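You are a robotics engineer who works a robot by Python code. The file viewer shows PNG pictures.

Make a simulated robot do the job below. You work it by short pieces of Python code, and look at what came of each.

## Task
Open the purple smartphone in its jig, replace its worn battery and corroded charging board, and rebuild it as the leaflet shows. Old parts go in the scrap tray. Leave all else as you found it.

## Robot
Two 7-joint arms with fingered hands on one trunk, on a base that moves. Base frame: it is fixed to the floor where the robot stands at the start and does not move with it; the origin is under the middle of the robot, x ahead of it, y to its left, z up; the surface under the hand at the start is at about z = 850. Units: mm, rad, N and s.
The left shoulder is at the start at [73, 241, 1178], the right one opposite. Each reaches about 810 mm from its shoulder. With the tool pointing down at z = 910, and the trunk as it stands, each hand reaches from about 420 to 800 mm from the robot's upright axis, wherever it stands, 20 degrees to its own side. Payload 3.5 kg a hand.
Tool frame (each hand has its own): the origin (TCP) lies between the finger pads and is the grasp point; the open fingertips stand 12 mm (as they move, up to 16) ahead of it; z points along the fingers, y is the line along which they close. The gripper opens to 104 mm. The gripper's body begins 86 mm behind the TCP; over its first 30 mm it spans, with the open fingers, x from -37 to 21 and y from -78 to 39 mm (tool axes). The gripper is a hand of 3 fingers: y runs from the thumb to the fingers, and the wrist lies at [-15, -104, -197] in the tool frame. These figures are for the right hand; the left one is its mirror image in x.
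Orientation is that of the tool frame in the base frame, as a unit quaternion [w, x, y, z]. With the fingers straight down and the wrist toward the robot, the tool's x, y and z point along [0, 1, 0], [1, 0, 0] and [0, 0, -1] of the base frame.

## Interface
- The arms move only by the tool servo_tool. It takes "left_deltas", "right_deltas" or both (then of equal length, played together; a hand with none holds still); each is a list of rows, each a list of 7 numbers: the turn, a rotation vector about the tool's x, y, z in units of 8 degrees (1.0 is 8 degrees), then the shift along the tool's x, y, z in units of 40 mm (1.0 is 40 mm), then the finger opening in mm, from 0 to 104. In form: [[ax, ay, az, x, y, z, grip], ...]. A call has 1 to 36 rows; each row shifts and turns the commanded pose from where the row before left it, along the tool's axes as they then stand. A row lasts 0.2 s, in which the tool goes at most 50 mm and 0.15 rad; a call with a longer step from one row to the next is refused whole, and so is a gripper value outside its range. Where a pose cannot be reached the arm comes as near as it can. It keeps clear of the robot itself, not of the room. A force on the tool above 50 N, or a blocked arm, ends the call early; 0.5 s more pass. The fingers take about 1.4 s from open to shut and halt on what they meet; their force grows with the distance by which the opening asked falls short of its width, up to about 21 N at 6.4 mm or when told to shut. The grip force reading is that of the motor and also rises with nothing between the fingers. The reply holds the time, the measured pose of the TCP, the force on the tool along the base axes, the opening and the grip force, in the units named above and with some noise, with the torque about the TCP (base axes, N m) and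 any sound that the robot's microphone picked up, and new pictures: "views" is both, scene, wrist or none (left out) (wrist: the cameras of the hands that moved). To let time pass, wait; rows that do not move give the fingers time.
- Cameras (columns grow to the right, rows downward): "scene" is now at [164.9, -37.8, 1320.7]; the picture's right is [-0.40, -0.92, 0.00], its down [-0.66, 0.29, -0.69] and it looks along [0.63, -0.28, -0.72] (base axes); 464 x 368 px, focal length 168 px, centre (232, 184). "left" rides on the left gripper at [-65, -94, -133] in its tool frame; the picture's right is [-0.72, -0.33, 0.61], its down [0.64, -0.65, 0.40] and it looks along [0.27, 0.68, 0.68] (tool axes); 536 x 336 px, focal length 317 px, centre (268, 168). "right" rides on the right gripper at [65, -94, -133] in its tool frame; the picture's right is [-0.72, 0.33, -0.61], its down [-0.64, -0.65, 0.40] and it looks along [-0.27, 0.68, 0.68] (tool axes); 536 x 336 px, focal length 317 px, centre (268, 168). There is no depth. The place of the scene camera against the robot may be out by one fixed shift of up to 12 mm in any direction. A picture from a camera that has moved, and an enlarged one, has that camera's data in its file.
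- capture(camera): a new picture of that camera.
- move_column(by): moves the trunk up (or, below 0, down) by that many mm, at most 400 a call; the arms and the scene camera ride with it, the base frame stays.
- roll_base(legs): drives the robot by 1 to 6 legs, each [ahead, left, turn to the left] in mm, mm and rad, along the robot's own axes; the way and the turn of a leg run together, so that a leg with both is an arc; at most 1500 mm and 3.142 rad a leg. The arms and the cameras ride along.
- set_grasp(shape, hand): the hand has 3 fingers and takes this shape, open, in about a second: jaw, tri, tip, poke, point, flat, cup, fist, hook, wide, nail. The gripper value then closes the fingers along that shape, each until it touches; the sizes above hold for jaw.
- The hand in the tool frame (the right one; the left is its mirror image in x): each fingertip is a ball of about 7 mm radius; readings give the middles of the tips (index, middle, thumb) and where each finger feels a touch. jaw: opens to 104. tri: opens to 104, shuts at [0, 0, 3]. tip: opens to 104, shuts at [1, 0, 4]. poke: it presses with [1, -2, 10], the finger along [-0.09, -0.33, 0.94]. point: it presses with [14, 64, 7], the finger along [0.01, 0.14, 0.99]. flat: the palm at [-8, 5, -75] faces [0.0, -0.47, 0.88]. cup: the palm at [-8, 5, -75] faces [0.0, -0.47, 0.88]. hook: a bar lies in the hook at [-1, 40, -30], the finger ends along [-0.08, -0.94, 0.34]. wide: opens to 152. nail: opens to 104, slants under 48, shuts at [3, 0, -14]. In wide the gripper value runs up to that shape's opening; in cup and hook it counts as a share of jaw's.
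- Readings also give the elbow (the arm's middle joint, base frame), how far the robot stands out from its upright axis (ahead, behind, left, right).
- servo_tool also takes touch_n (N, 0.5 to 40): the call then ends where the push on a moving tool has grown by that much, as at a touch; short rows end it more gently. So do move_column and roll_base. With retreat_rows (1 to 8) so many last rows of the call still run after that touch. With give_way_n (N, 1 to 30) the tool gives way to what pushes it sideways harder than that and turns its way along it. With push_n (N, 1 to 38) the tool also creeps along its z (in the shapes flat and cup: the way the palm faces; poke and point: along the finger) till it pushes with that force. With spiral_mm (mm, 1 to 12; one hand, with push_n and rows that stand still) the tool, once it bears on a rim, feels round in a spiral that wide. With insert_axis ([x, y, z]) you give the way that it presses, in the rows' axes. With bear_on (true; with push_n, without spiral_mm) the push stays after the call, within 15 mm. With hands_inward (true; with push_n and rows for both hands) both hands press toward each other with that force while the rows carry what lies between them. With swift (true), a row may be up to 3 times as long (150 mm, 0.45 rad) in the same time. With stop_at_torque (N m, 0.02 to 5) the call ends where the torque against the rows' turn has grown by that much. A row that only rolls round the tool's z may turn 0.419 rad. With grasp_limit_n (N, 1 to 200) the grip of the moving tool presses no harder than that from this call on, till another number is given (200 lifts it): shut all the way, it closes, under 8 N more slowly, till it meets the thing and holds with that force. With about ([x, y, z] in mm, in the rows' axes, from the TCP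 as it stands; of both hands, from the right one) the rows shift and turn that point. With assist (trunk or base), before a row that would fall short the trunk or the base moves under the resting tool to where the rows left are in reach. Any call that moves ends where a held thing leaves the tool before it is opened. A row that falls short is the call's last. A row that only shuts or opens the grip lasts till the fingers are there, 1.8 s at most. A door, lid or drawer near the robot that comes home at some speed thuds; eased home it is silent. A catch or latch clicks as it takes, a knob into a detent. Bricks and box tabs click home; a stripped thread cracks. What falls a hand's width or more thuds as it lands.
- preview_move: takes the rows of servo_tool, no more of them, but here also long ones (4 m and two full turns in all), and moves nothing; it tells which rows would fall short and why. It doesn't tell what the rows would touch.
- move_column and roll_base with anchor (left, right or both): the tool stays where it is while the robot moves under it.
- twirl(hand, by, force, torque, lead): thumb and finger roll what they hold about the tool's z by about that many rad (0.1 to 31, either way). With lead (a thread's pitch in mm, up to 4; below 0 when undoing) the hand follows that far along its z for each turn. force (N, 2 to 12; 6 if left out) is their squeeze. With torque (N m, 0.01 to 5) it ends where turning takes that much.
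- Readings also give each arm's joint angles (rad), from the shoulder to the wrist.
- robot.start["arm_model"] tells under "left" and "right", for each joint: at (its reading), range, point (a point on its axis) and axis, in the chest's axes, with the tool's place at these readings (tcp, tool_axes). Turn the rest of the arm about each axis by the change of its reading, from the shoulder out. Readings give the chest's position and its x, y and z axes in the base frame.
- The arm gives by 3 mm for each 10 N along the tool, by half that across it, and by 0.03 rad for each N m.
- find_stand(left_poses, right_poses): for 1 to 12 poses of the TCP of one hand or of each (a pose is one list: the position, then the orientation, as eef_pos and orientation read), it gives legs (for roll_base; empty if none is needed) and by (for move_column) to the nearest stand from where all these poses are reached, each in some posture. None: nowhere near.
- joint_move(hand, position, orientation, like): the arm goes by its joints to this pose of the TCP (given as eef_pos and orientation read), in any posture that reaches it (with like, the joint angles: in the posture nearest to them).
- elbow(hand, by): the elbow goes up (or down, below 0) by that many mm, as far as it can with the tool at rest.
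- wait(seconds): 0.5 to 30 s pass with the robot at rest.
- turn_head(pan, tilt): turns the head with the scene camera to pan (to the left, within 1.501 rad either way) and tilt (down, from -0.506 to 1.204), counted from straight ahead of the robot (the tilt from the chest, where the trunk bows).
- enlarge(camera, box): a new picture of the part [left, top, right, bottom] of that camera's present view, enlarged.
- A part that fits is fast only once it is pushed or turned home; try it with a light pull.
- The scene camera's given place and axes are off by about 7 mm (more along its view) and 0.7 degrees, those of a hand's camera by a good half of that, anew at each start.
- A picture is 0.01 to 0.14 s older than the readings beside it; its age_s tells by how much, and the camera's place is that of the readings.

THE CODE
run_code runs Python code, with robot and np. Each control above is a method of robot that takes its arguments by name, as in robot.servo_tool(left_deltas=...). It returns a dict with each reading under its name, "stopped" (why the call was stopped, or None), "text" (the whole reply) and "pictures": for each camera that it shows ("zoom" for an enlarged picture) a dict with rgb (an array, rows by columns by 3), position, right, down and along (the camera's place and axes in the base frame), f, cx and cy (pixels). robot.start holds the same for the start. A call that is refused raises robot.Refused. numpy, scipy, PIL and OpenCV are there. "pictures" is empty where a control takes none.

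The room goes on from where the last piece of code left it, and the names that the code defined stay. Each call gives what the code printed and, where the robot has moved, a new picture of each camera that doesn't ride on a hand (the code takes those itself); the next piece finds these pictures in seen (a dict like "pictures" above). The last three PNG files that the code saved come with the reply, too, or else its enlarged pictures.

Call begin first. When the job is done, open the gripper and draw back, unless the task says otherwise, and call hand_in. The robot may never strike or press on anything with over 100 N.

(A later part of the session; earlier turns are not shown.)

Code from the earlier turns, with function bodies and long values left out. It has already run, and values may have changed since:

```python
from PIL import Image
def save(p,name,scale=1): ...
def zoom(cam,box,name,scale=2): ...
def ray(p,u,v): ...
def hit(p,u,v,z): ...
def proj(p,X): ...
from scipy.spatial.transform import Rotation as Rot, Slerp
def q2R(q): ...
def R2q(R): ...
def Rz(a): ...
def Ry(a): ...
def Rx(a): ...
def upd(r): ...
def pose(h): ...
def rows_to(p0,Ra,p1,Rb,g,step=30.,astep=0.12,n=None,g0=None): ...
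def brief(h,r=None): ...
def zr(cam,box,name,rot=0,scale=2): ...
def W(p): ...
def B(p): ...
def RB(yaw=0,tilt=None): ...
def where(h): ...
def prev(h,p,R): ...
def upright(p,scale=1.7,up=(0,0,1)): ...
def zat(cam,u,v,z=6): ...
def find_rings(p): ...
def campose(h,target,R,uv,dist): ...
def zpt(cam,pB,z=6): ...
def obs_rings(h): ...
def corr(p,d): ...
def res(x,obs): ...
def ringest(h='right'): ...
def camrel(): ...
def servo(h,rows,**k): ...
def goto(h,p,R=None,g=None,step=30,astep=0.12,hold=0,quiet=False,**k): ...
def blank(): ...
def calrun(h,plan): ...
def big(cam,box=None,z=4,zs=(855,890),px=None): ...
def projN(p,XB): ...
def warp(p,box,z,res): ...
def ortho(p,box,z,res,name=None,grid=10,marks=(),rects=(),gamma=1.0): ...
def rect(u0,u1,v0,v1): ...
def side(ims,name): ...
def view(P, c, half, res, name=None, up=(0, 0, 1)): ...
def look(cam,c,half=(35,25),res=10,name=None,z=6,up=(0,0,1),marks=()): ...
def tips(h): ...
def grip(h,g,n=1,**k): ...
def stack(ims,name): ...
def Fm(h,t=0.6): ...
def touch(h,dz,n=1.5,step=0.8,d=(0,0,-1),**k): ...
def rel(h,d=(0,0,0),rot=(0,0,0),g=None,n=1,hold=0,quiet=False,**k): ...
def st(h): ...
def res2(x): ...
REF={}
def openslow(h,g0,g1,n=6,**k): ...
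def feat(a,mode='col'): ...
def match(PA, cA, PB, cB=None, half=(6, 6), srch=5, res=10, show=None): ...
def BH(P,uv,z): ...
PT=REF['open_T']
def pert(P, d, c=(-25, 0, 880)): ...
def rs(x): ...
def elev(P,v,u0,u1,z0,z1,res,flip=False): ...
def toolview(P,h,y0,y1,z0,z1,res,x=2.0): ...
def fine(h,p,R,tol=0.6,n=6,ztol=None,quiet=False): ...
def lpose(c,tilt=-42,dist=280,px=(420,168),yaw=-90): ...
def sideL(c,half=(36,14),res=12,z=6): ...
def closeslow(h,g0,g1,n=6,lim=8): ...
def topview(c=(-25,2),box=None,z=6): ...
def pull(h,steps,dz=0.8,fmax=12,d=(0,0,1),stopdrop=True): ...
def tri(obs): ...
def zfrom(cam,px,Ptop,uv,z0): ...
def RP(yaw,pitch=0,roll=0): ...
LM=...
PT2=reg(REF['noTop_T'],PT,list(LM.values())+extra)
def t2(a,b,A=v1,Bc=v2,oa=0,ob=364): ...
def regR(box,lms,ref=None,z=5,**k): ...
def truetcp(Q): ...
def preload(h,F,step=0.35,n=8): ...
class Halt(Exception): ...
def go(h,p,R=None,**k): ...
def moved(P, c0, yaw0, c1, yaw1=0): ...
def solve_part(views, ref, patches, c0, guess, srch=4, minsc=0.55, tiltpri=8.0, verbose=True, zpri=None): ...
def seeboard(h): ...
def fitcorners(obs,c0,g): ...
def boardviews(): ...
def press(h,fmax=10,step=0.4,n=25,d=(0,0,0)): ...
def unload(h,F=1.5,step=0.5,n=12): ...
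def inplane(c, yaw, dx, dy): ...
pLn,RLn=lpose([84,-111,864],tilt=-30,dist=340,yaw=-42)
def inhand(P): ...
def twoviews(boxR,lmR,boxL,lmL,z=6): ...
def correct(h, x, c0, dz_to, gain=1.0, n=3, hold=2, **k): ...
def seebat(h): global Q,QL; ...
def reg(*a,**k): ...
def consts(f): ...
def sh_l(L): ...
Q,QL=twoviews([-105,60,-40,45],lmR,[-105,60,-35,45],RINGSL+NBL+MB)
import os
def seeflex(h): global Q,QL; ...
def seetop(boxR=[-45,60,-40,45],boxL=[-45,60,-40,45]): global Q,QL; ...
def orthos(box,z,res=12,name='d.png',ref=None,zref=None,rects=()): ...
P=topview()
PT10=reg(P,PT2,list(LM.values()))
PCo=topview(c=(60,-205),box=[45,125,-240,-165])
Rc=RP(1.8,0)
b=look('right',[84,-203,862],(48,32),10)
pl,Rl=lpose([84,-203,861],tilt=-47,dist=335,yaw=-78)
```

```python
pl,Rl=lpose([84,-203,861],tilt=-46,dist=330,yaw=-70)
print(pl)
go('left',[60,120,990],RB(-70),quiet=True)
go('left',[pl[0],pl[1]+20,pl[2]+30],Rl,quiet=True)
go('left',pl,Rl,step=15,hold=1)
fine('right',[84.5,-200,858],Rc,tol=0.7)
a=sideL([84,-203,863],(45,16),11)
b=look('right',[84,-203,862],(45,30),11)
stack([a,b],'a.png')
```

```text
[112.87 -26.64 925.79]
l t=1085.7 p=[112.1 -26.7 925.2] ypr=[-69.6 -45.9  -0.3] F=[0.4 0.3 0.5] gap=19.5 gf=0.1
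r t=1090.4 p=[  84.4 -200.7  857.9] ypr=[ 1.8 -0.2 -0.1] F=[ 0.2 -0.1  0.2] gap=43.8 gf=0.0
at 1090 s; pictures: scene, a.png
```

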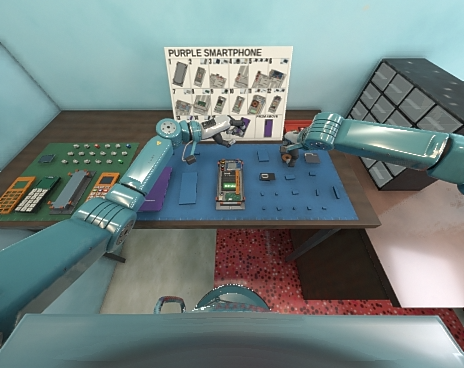

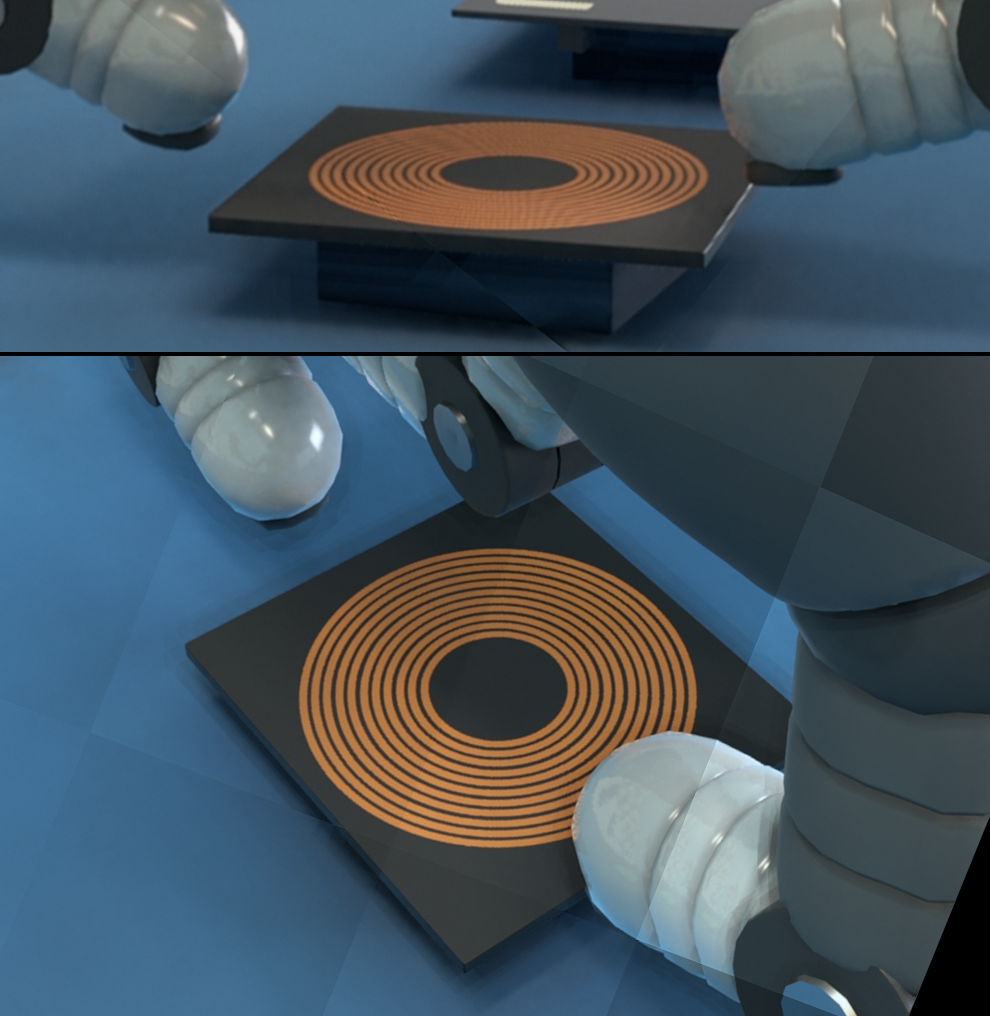

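```python
def vray(im,x,y):
    C=im.info['cam']; d=ray(C,x,y) if False else None
    C=im.info['cam']
    d=np.array(C['along'])+ (x-C['cx'])/C['f']*np.array(C['right'])+(y-C['cy'])/C['f']*np.array(C['down'])
    o=B(C['position']); d=B(np.array(C['position'])+d)-o
    return o,d/np.linalg.norm(d)
def vhit(im,x,y,z):
    o,d=vray(im,x,y); return o+d*(z-o[2])/d[2]
def vtri(l):
    A_=np.zeros((3,3)); b_=np.zeros(3)
    for im_,x,y in l:
        o,d=vray(im_,x,y); M=np.eye(3)-np.outer(d,d); A_+=M; b_+=M@o
    p_=np.linalg.solve(A_,b_)
    return p_,[round(float(np.linalg.norm(np.cross(p_-vray(*e)[0],vray(*e)[1]))),2) for e in l]
print(vtri([(a,209,216),(b,186,646-356)]),vtri([(a,703,254),(b,464,963-356)]),vtri([(a,508,173),(b,498,689-356)]))
for z in (861.2,863):
    print(z,[np.round(vhit(b,x,y-356,z),1) for x,y in [(186,646),(464,963),(498,689)]])
print('index nail front',vtri([(a,218,136),(b,305,522-356)]))
print('ball centres',vtri([(a,172,60),(b,272,452-356)]),vtri([(a,800,95),(b,660,820-356)]), tips('right'))
```

```text
(array([ 103.79, -182.18,  863.24]), [0.13, 0.13]) (array([  60.33, -183.22,  863.27]), [0.27, 0.27]) (array([  82.5 , -202.21,  863.56]), [0.06, 0.06])
861.2 [array([ 105.4, -182.9,  861.2]), array([  61.8, -184. ,  861.2]), array([  84.1, -203.4,  861.2])]
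863 [array([ 103.8, -182.2,  863. ]), array([  60.8, -183.3,  863. ]), array([  82.8, -202.5,  863. ])]
index nail front (array([ 108.9 , -198.39,  866.02]), [0.14, 0.14])
ball centres (array([ 112.68, -197.55,  872.89]), [0.41, 0.41]) (array([  55.92, -199.05,  873.83]), [0.77, 0.77]) [array([ 112.98, -198.94,  872.29]), array([  80.58, -209.3 ,  906.41]), array([  54.41, -200.8 ,  872.7 ])]
at 1090 s; pictures: none, as the robot has not moved
```

```python
rel('right',(-1.6,-3.4,0),n=3,hold=2,quiet=True)
r=rel('right',(0,0,-5.3),n=8,hold=2,touch_n=2)
print(r['stopped'])
a=sideL([84,-203,863],(45,16),11)
b=look('right',[84,-203,862],(45,30),11)
stack([a,b],'a.png')
```

```text
r t=1093.7 p=[  82.9 -204.1  853.1] ypr=[ 1.8 -0.2 -0.1] F=[-0.1 -0.2  0.2] gap=43.8 gf=0.1
None
at 1094 s; pictures: scene, a.png
```

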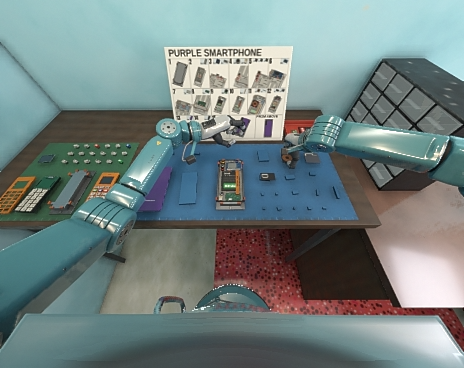

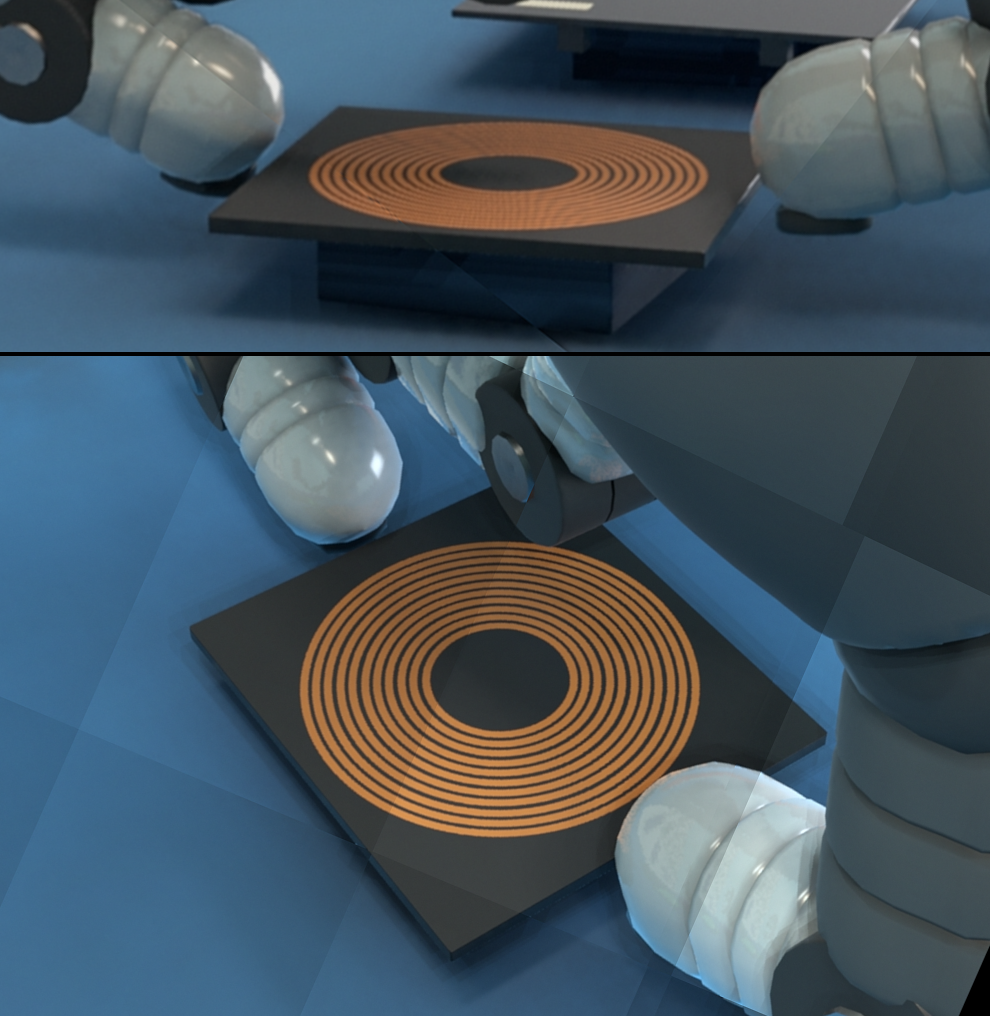

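```python
r=grip('right',30,7,grasp_limit_n=4); st('right')
a=sideL([84,-203,863],(45,16),11)
r=rel('right',(0,0,8),n=4,hold=1)
a2=sideL([84,-203,871],(45,16),11)
b=look('right',[84,-203,870],(45,30),11)
stack([a,a2,b],'a.png')
```

```text
r t=1095.7 p=[  82.8 -204.   853.5] ypr=[ 2.   0.2 -0. ] F=[-0.3 -0.1  1.2] gap=39.5 gf=3.6 right_touch: [[-2.5, 22.1, -7.4], -, [0.4, -22.0, -7.8]]
r t=1096.8 p=[  83.  -203.1  859.4] ypr=[ 2.   0.3 -0.1] F=[0.3 0.2 0.5] gap=38.0 gf=3.8 right_touch: [[-3.2, 22.2, -7.9], -, [-1.0, -22.4, -8.2]]
at 1097 s; pictures: scene, a.png
```

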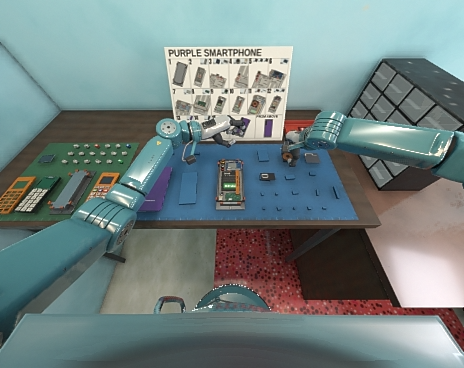

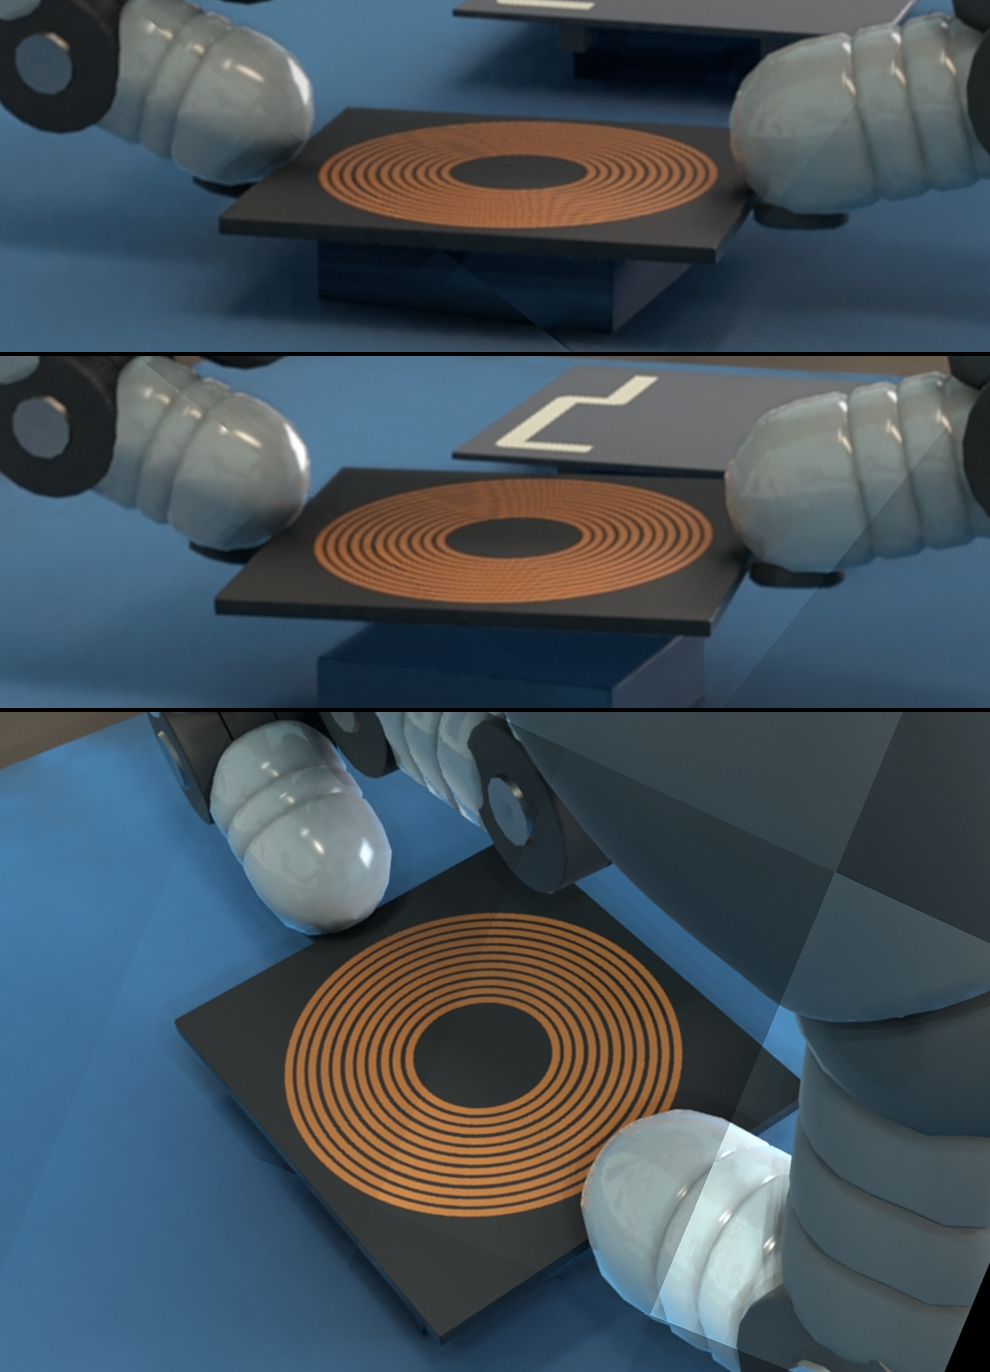

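```python
r=robot.wait(seconds=3); upd(r) if upd.__code__.co_argcount else None
st('right')
a3=sideL([84,-203,871],(45,16),11)
b3=look('right',[84,-203,870],(45,30),11)
stack([a2,a3,b3],'a.png')
```

```text
r t=1099.8 p=[  83.1 -203.   859.3] ypr=[ 2.   0.3 -0.1] F=[ 0.   0.1 -0.1] gap=38.0 gf=4.2 right_touch: [[-3.2, 21.6, -7.7], -, [-1.0, -22.2, -8.1]]
at 1100 s; pictures: scene, a.png
```

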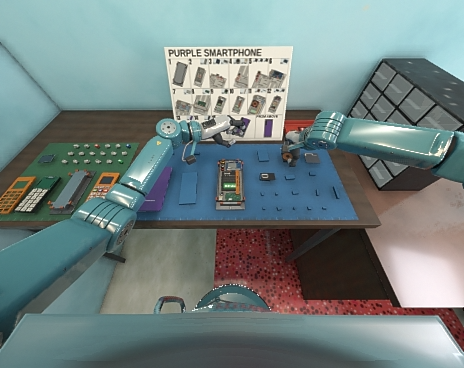

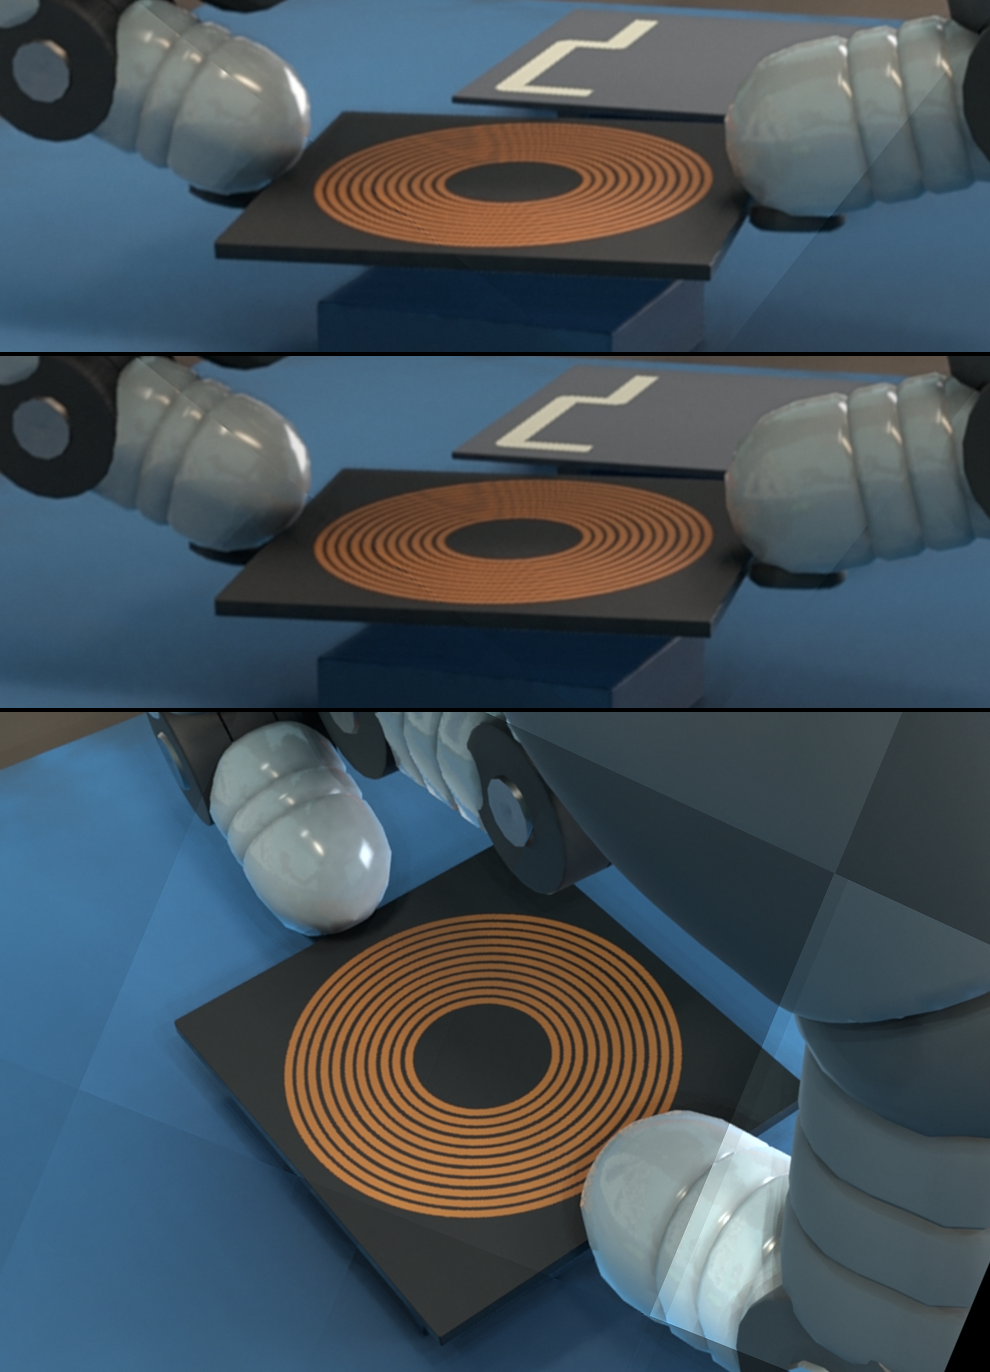

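```python
fl=vtri([(a3,215,245),(b3,175,310)]); nl=vtri([(a3,709,265),(b3,441,623)]); cc=vtri([(a3,514,183),(b3,483,344)])
print(fl,nl,cc)
ex=fl[0]-nl[0]; ey=(fl[0]+nl[0])/2-cc[0]
print('yaw',np.degrees(np.arctan2(ex[1],ex[0])),'pitch(far up)',np.degrees(np.arcsin(ex[2]/44)),'roll(left up)',np.degrees(np.arcsin(ey[2]/20)))
print(cc[0]-where('right')[0])
pl,Rl=lpose([-19,7,882],tilt=-38,dist=285)
print(pl)
go('left',[90,60,965],RB(-80,Rx(-0)) if False else Rl,quiet=True)
go('left',pl,Rl,quiet=True)
go('right',[83,-203,900],Rc,step=12,quiet=True)
go('right',[-19,6,900],RP(0,0),step=20,quiet=True)
go('right',[-19,6,886],RP(0,0),step=8,hold=2)
Pr=big('right',[-100,60,-40,45],z=6,zs=(872,895))
Pl=big('left',[-100,60,-40,45],z=6,zs=(872,895))
stack([view(Pl,[-19,7,886],(75,28),7),view(Pr,[-19,7,886],(75,45),7)],'a.png')
```

```text
(array([ 103.  , -180.42,  869.12]), [0.36, 0.36]) (array([  59.7 , -181.56,  870.35]), [0.56, 0.56]) (array([  81.77, -200.4 ,  871.33]), [0.35, 0.35])
yaw 1.5054173124028165 pitch(far up) -1.5940201184872376 roll(left up) -4.57453904076617
[-1.3   2.56 12.03]
[ 65.38 111.23 949.74]
r t=1108.1 p=[-19.2   7.5 886.7] ypr=[-0.2  0.1 -0.1] F=[-0.1  0.1 -0.1] gap=37.8 gf=4.0 right_touch: [[-2.7, 20.9, -7.8], -, [1.1, -23.5, -6.6]]
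at 1108 s; pictures: scene, a.png
```

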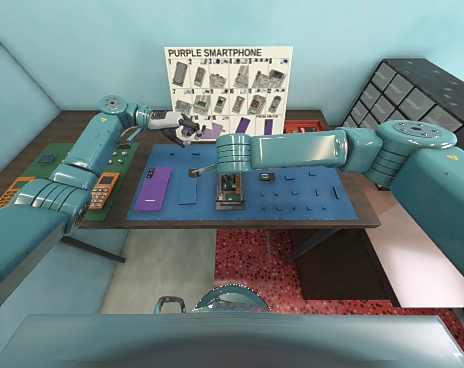

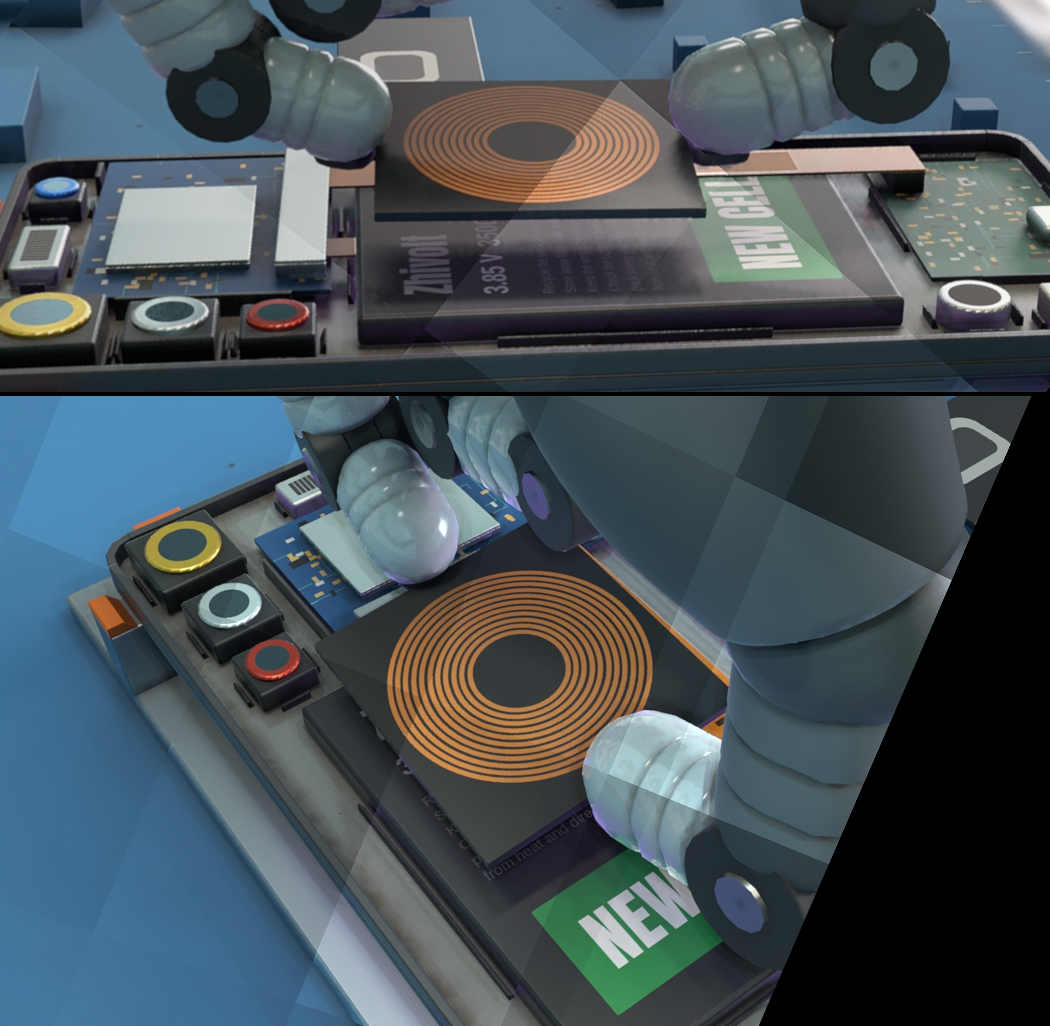

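```python
r=rel('right',(0.8,-1.5,-3),rot=(4.6,-1.6,0.3),n=5,hold=2)
lmC=[(LM['yel'][0],LM['yel'][1],PT10),(LM['wht'][0],LM['wht'][1],PT10),(LM['red'][0],LM['red'][1],PT10),(LM['mot'][0],LM['mot'][1],PT10),([-52,15,879.65],(10,8),PT10),([-52,-5,879.65],(10,7),PT10),([50.3,0,879.2],(3,7),PT10),([33,13,878.4],(7,2.5),PT10),([-84,6,875.8],(5,6),PT10)]
CP=[([-19.1,7.5,881.4],(9,9)),([-8,18,881.4],(8,8)),([-8,-3,881.4],(8,8)),([-30,18,881.4],(8,8)),([-30,-3,881.4],(8,8))]
def seecoil(h):
    global Q,QL
    Q,QL=twoviews([-100,60,-40,45],lmC,[-100,60,-40,45],lmC)
    x=solve_part([Q,QL],PT2,CP,[-19.1,7.5,881.4],(0,0,h,0,0,0),srch=5,tiltpri=30)
    z=881.4+(x[2] if x is not None else h)
    ims=[]
    for P_,z_ in [(Q,z),(QL,z),(PT2,881.4)]:
        ortho(P_,[-48,12,-18,34],z_,6.5,'_t.png',grid=5); ims.append(Image.open('_t.png').copy())
    os.remove('_t.png'); side(ims,'d.png')
    view(QL,[-19,7,884],(50,18),10).save('e.png')
    return x
x=seecoil(11)
```

```text
r t=1109.6 p=[-18.2   4.3 882.5] ypr=[ 0.1 -1.7  4.2] F=[ 0.1  0.1 -0.5] gap=37.8 gf=3.7 right_touch: [[-3.7, 20.8, -7.7], -, [0.3, -23.3, -6.7]]
PART du=0.92 dv=-2.42 dz=11.35 roll=-1.6 pitch=-2.3 yaw=0.26 views [0, 0, 0, 0, 1] sc [0.91 0.66 0.81 0.78 0.72] res [0.27 0.03 0.02 0.07 1.3 ]
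at 1110 s; pictures: scene, d.png, e.png
```

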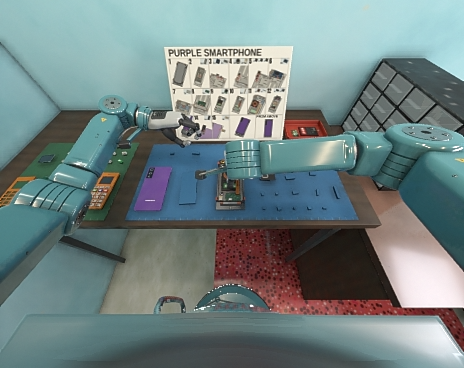

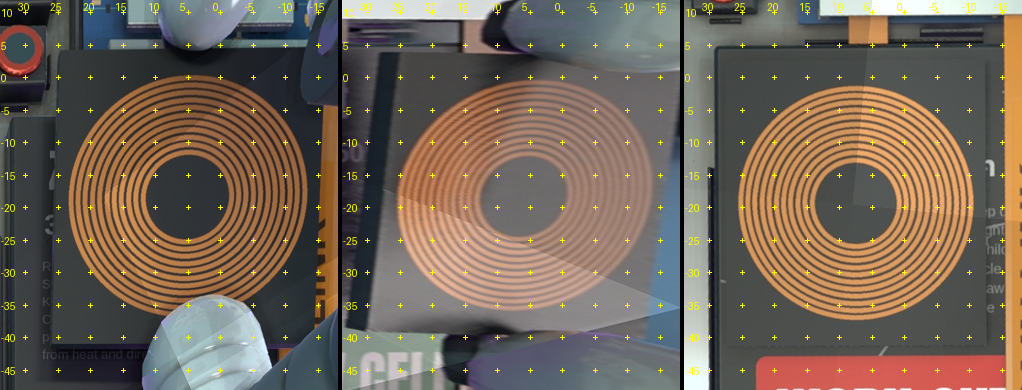

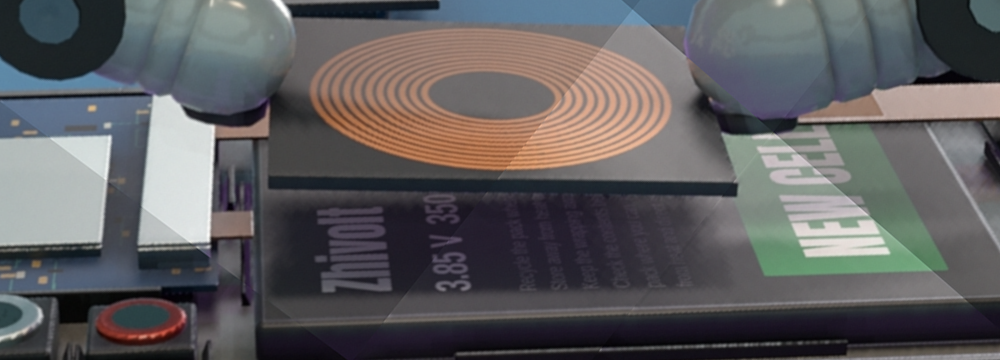

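```python
r=rel('right',(-0.9,2.4,-7),rot=(1.2,0.3,-0.2),n=6,hold=2)
x=seecoil(4)
```

```text
r t=1111.4 p=[-19.7   7.7 875.4] ypr=[ 0.1 -1.4  5.9] F=[ 0.1 -0.1 -0. ] gap=37.2 gf=4.4 right_touch: [[-2.7, 20.8, -8.0], -, [-1.0, -22.1, -6.6]]
PART du=0.16 dv=-0.37 dz=3.30 roll=-1.5 pitch=-0.8 yaw=-0.12 views [0, 0, 0, 0, 0, 1, 1, 1, 1, 1] sc [0.79 0.96 0.92 0.96 0.79 0.61 0.89 0.74 0.84 0.85] res [0.08 0.17 0.13 0.16 0.12 0.18 0.62 0.22 0.03 0.51]
at 1111 s; pictures: scene, d.png, e.png
```

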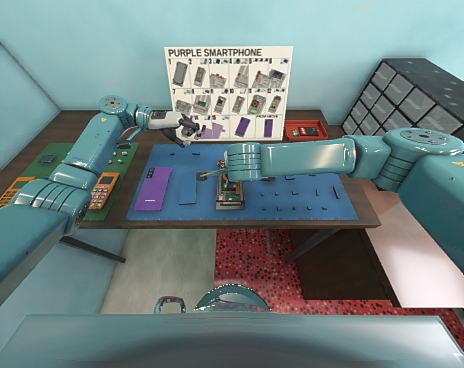

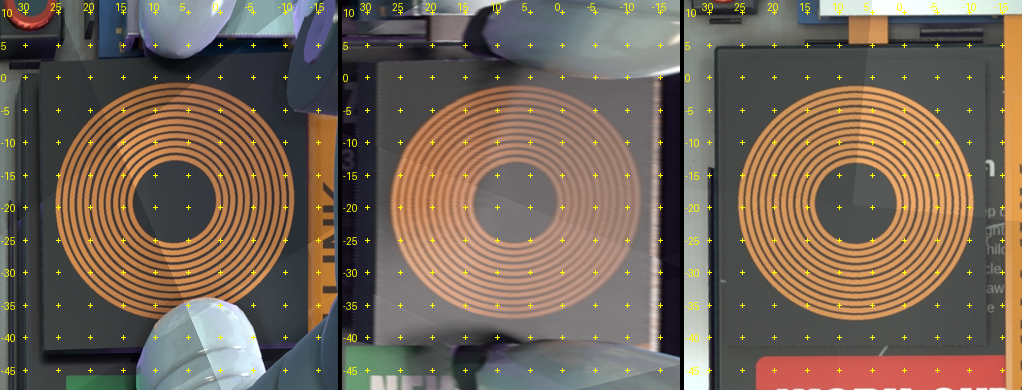

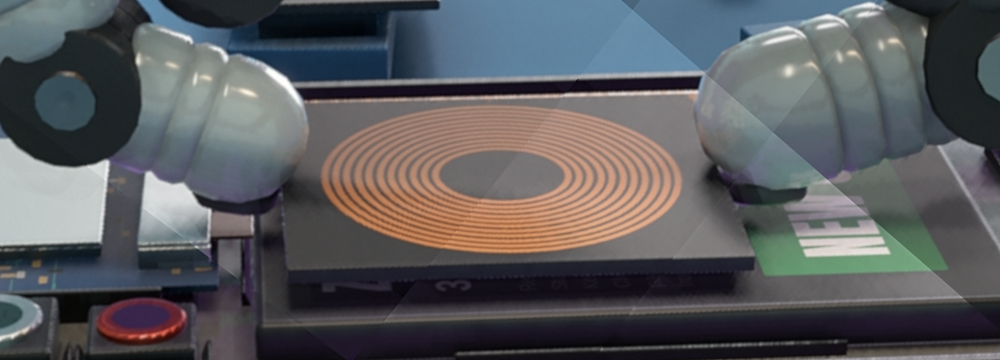

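```python
r=touch('right',3,n=1.2,step=0.4)
print(r['stopped'])
rel('right',(0,0.2,0.4),n=1,hold=2)
print(Fm('right'))
x=seecoil(2)
```

```text
r t=1113.3 p=[-19.7   8.1 873.3] ypr=[ 0.1 -1.4  5.9] F=[-0.2 -0.1  0.1] gap=37.3 gf=3.3 right_touch: [[-3.6, 21.3, -6.8], -, [-1.2, -23.2, -6.9]] TOUCHED
stopped in row 7 (right hand): the force on the tool changed by as much as was asked; the commanded pose now lies on the row's line, as far along as the tool got
r t=1114.0 p=[-18.8   8.9 875.1] ypr=[ 0.1 -1.4  5.9] F=[ 0.1  0.5 -0. ] gap=37.3 gf=3.6 right_touch: [[-2.8, 22.1, -8.7], -, [0.4, -21.7, -7.8]]
[-0.09 -0.07 -0.51]
PART du=0.89 dv=-0.34 dz=2.21 roll=-1.7 pitch=-0.2 yaw=-0.34 views [0, 0, 0, 0, 0, 1, 1, 1, 1] sc [0.75 0.94 0.93 0.92 0.81 0.84 0.71 0.81 0.77] res [0.08 0.14 0.16 0.19 0.08 0.53 0.22 0.07 0.4 ]
at 1115 s; pictures: scene, d.png, e.png
```

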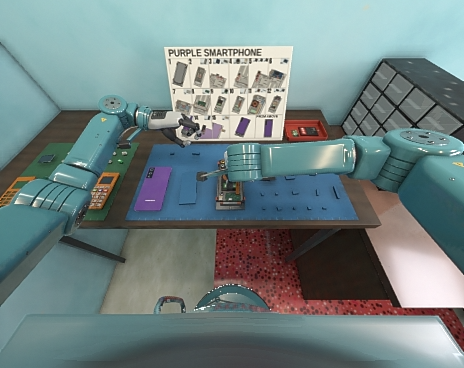

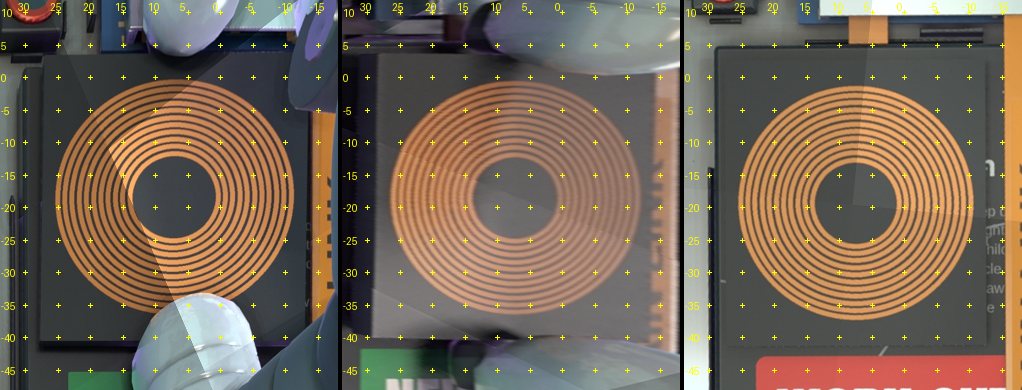

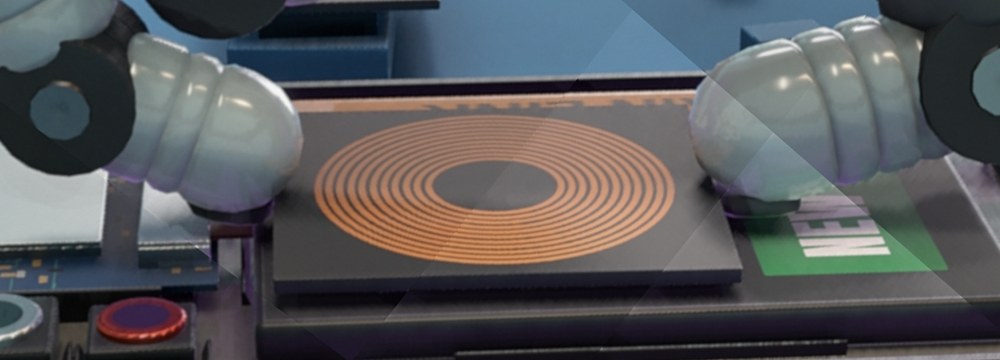

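```python
r=grip('right',44,4); st('right'); print(r['stopped'])
r=rel('right',(0,0,7),n=4,hold=1)
x=seecoil(0)
```

```text
r t=1116.2 p=[-18.8   8.9 875.1] ypr=[ 0.1 -1.4  5.9] F=[-0.1 -0.  -0.2] gap=42.7 gf=0.0
None
r t=1117.4 p=[-17.8   7.9 880.7] ypr=[ 0.1 -1.4  5.9] F=[ 0.1 -0.8  0.1] gap=42.7 gf=0.1
PART du=0.90 dv=-0.64 dz=-0.03 roll=-0.2 pitch=-0.1 yaw=0.04 views [0, 0, 0, 0, 0, 1, 1, 1, 1, 1] sc [0.93 0.97 0.99 0.99 0.71 0.9  0.92 0.92 0.94 0.89] res [0.03 0.1  0.05 0.03 0.05 0.05 0.02 0.08 0.01 0.03]
at 1117 s; pictures: scene, d.png, e.png
```

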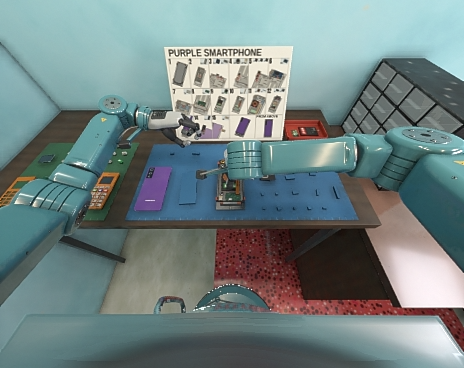

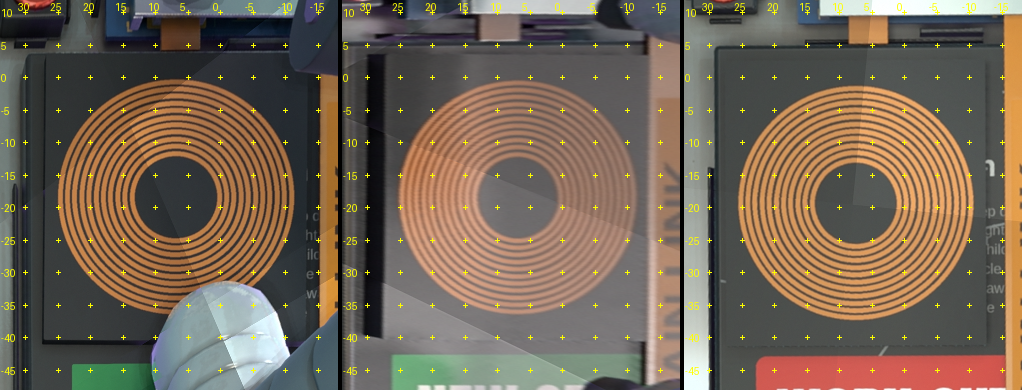

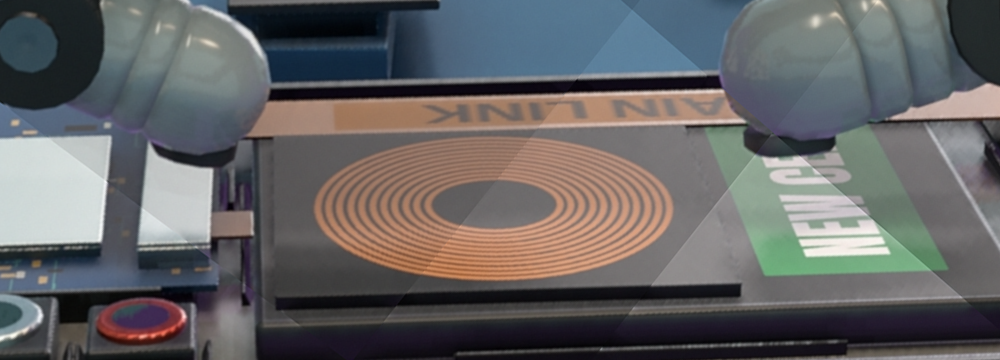

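```python
go('right',[-17.5,4.5,882],RP(0,-0.7),g=10,step=4,astep=0.04,hold=3)
r=touch('right',9,n=1.5,step=0.6)
if 'heard' not in r['text']:
    press('right',fmax=8,step=0.4,n=16)
view(big('left',[-70,30,-20,35],z=6,zs=(875,895)),[-19,7,884],(50,18),10).save('e.png')
```

```text
r t=1119.1 p=[-15.5   4.6 882.1] ypr=[-0.1 -0.8 -0.1] F=[-0.  -0.1 -0.1] gap=10.5 gf=0.0
r t=1122.9 p=[-16.6   3.7 874.9] ypr=[-0.1 -0.9 -0.2] F=[-1.6  0.3  2.1] gap=9.8 gf=0.1 right_touch: [[6.9, 10.9, -6.8], -, [2.4, -11.4, -7.6]] heard: snap TOUCHED
at 1123 s; pictures: scene, e.png
```

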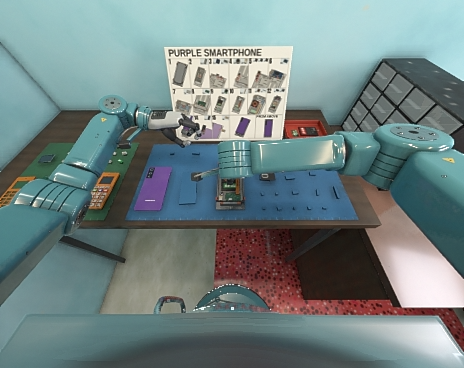

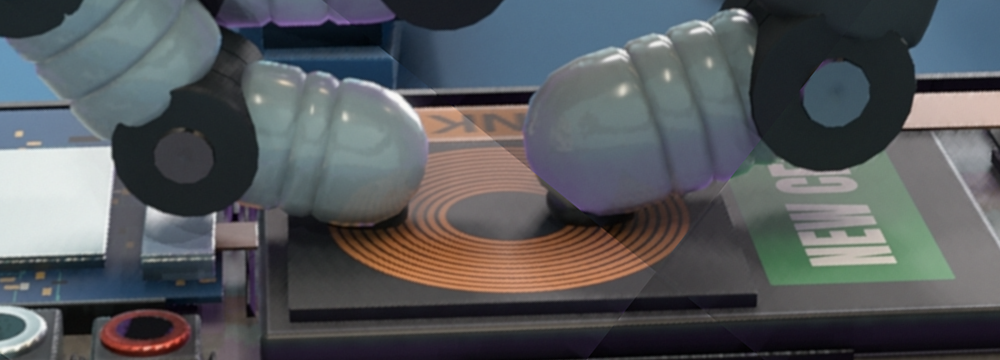

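```python
unload('right',0.8)
rel('right',(0,0,14),n=4,g=40,hold=2,quiet=True)
x=seecoil(0)
go('right',[-15,-30,950],RP(10,0),quiet=True)
PSp=topview(c=(-10,-121),box=[-40,30,-160,-85])
o1=ortho(PSp,[-35,25,-155,-85],865.5,8,'_t.png',grid=5); i1=Image.open('_t.png').copy()
o2=ortho(PT,[-117,-57,-42,28],881.9,8,'_t.png',grid=5); i2=Image.open('_t.png').copy()
side([i1,i2],'a.png')
PTc=topview(c=(60,-293),box=[45,125,-335,-255])
o1=ortho(PTc,[52,117,-328,-258],860.6,8,'_t.png',grid=5); i1=Image.open('_t.png').copy()
o2=ortho(PT,[0,65,-44,26],882.35,8,'_t.png',grid=5); i2=Image.open('_t.png').copy()
side([i1,i2],'b.png'); os.remove('_t.png'); os.remove('e.png')
```

```text
r t=1124.6 p=[-16.6   3.7 875.2] ypr=[-0.1 -0.8 -0.1] F=[-0.6 -0.7  0.6] gap=10.8 gf=0.0 right_touch: [[7.4, 7.6, -5.9], -, -]
PART du=0.03 dv=-0.09 dz=0.11 roll=-0.2 pitch=-0.1 yaw=0.01 views [0, 0, 0, 0, 1, 1, 1, 1, 1] sc [0.87 0.98 0.99 0.97 0.9  0.92 0.93 0.96 0.89] res [0.07 0.11 0.1  0.02 0.03 0.05 0.08 0.02 0.02]
at 1132 s; pictures: scene, d.png, a.png, b.png
```

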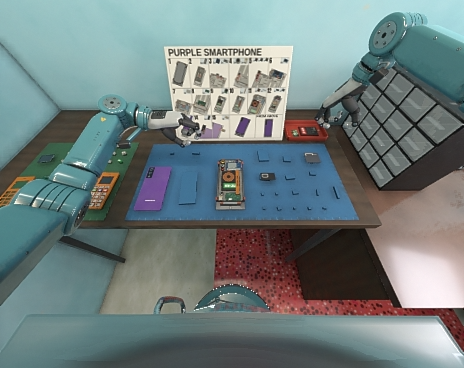

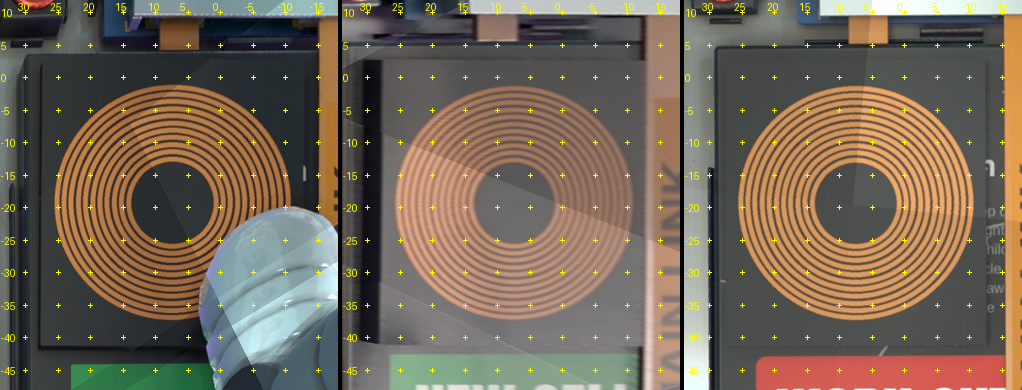

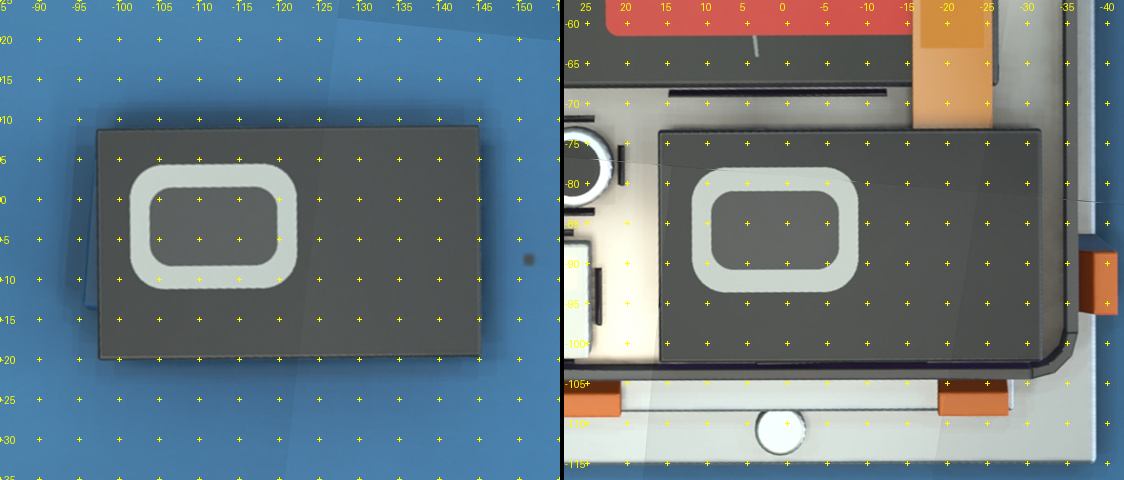

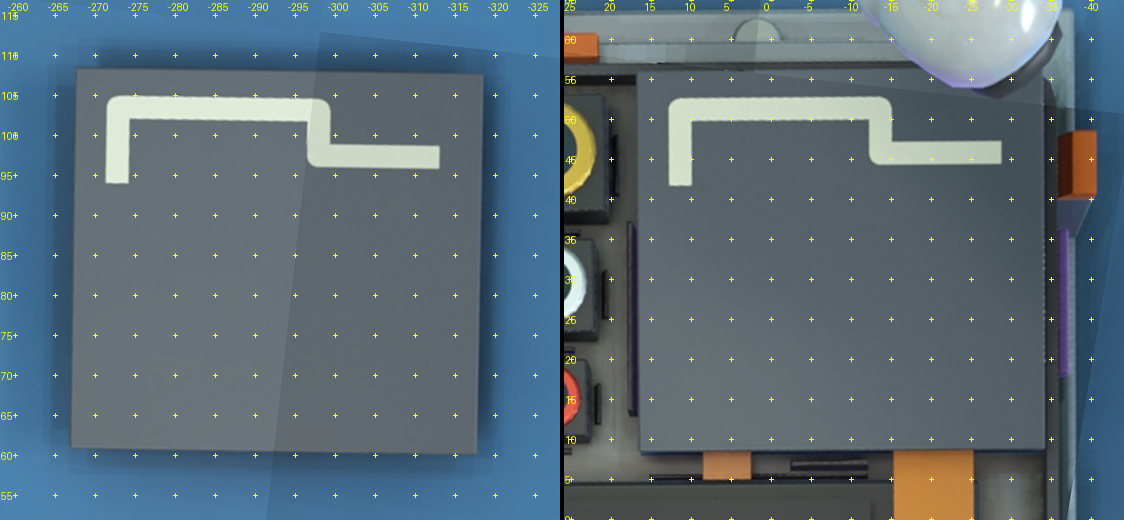

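```python
Rt=RP(-0.9,0)
go('right',[83,-293,930],Rt,g=47,quiet=True)
go('right',[83,-293,868],Rt,g=47,step=15,hold=1,quiet=True)
pl,Rl=lpose([84,-293,861],tilt=-47,dist=385,yaw=-72)
print(pl); prev('left',pl,Rl)
```

```text
[105.83 -65.09 937.07]
every row is in reach
left fingertips at the last pose, as now bent (base frame): [[730.0, -314.0, 958.0], [743.0, -275.0, 966.0], [731.0, -288.0, 934.0]]
at 1135 s; pictures: scene
```

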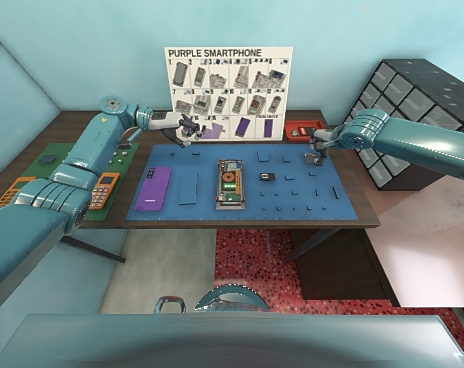

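```python
go('left',[90,40,970],Rl,quiet=True)
go('left',pl,Rl,step=20,hold=1)
fine('right',[83,-293,857.5],Rt,tol=0.8)
a=sideL([84,-293,863],(45,16),11)
b=look('right',[84,-293,862],(45,32),11)
stack([a,b],'a.png')
```

```text
l t=1138.0 p=[107.4 -65.9 937.1] ypr=[-72.3 -47.3  -0.1] F=[ 0.2 -0.2  0.6] gap=19.5 gf=0.1
r t=1139.1 p=[  83.5 -292.8  857.8] ypr=[-1.  -0.3  0.1] F=[-0.2 -0.3 -0.1] gap=47.8 gf=0.1
at 1139 s; pictures: scene, a.png
```

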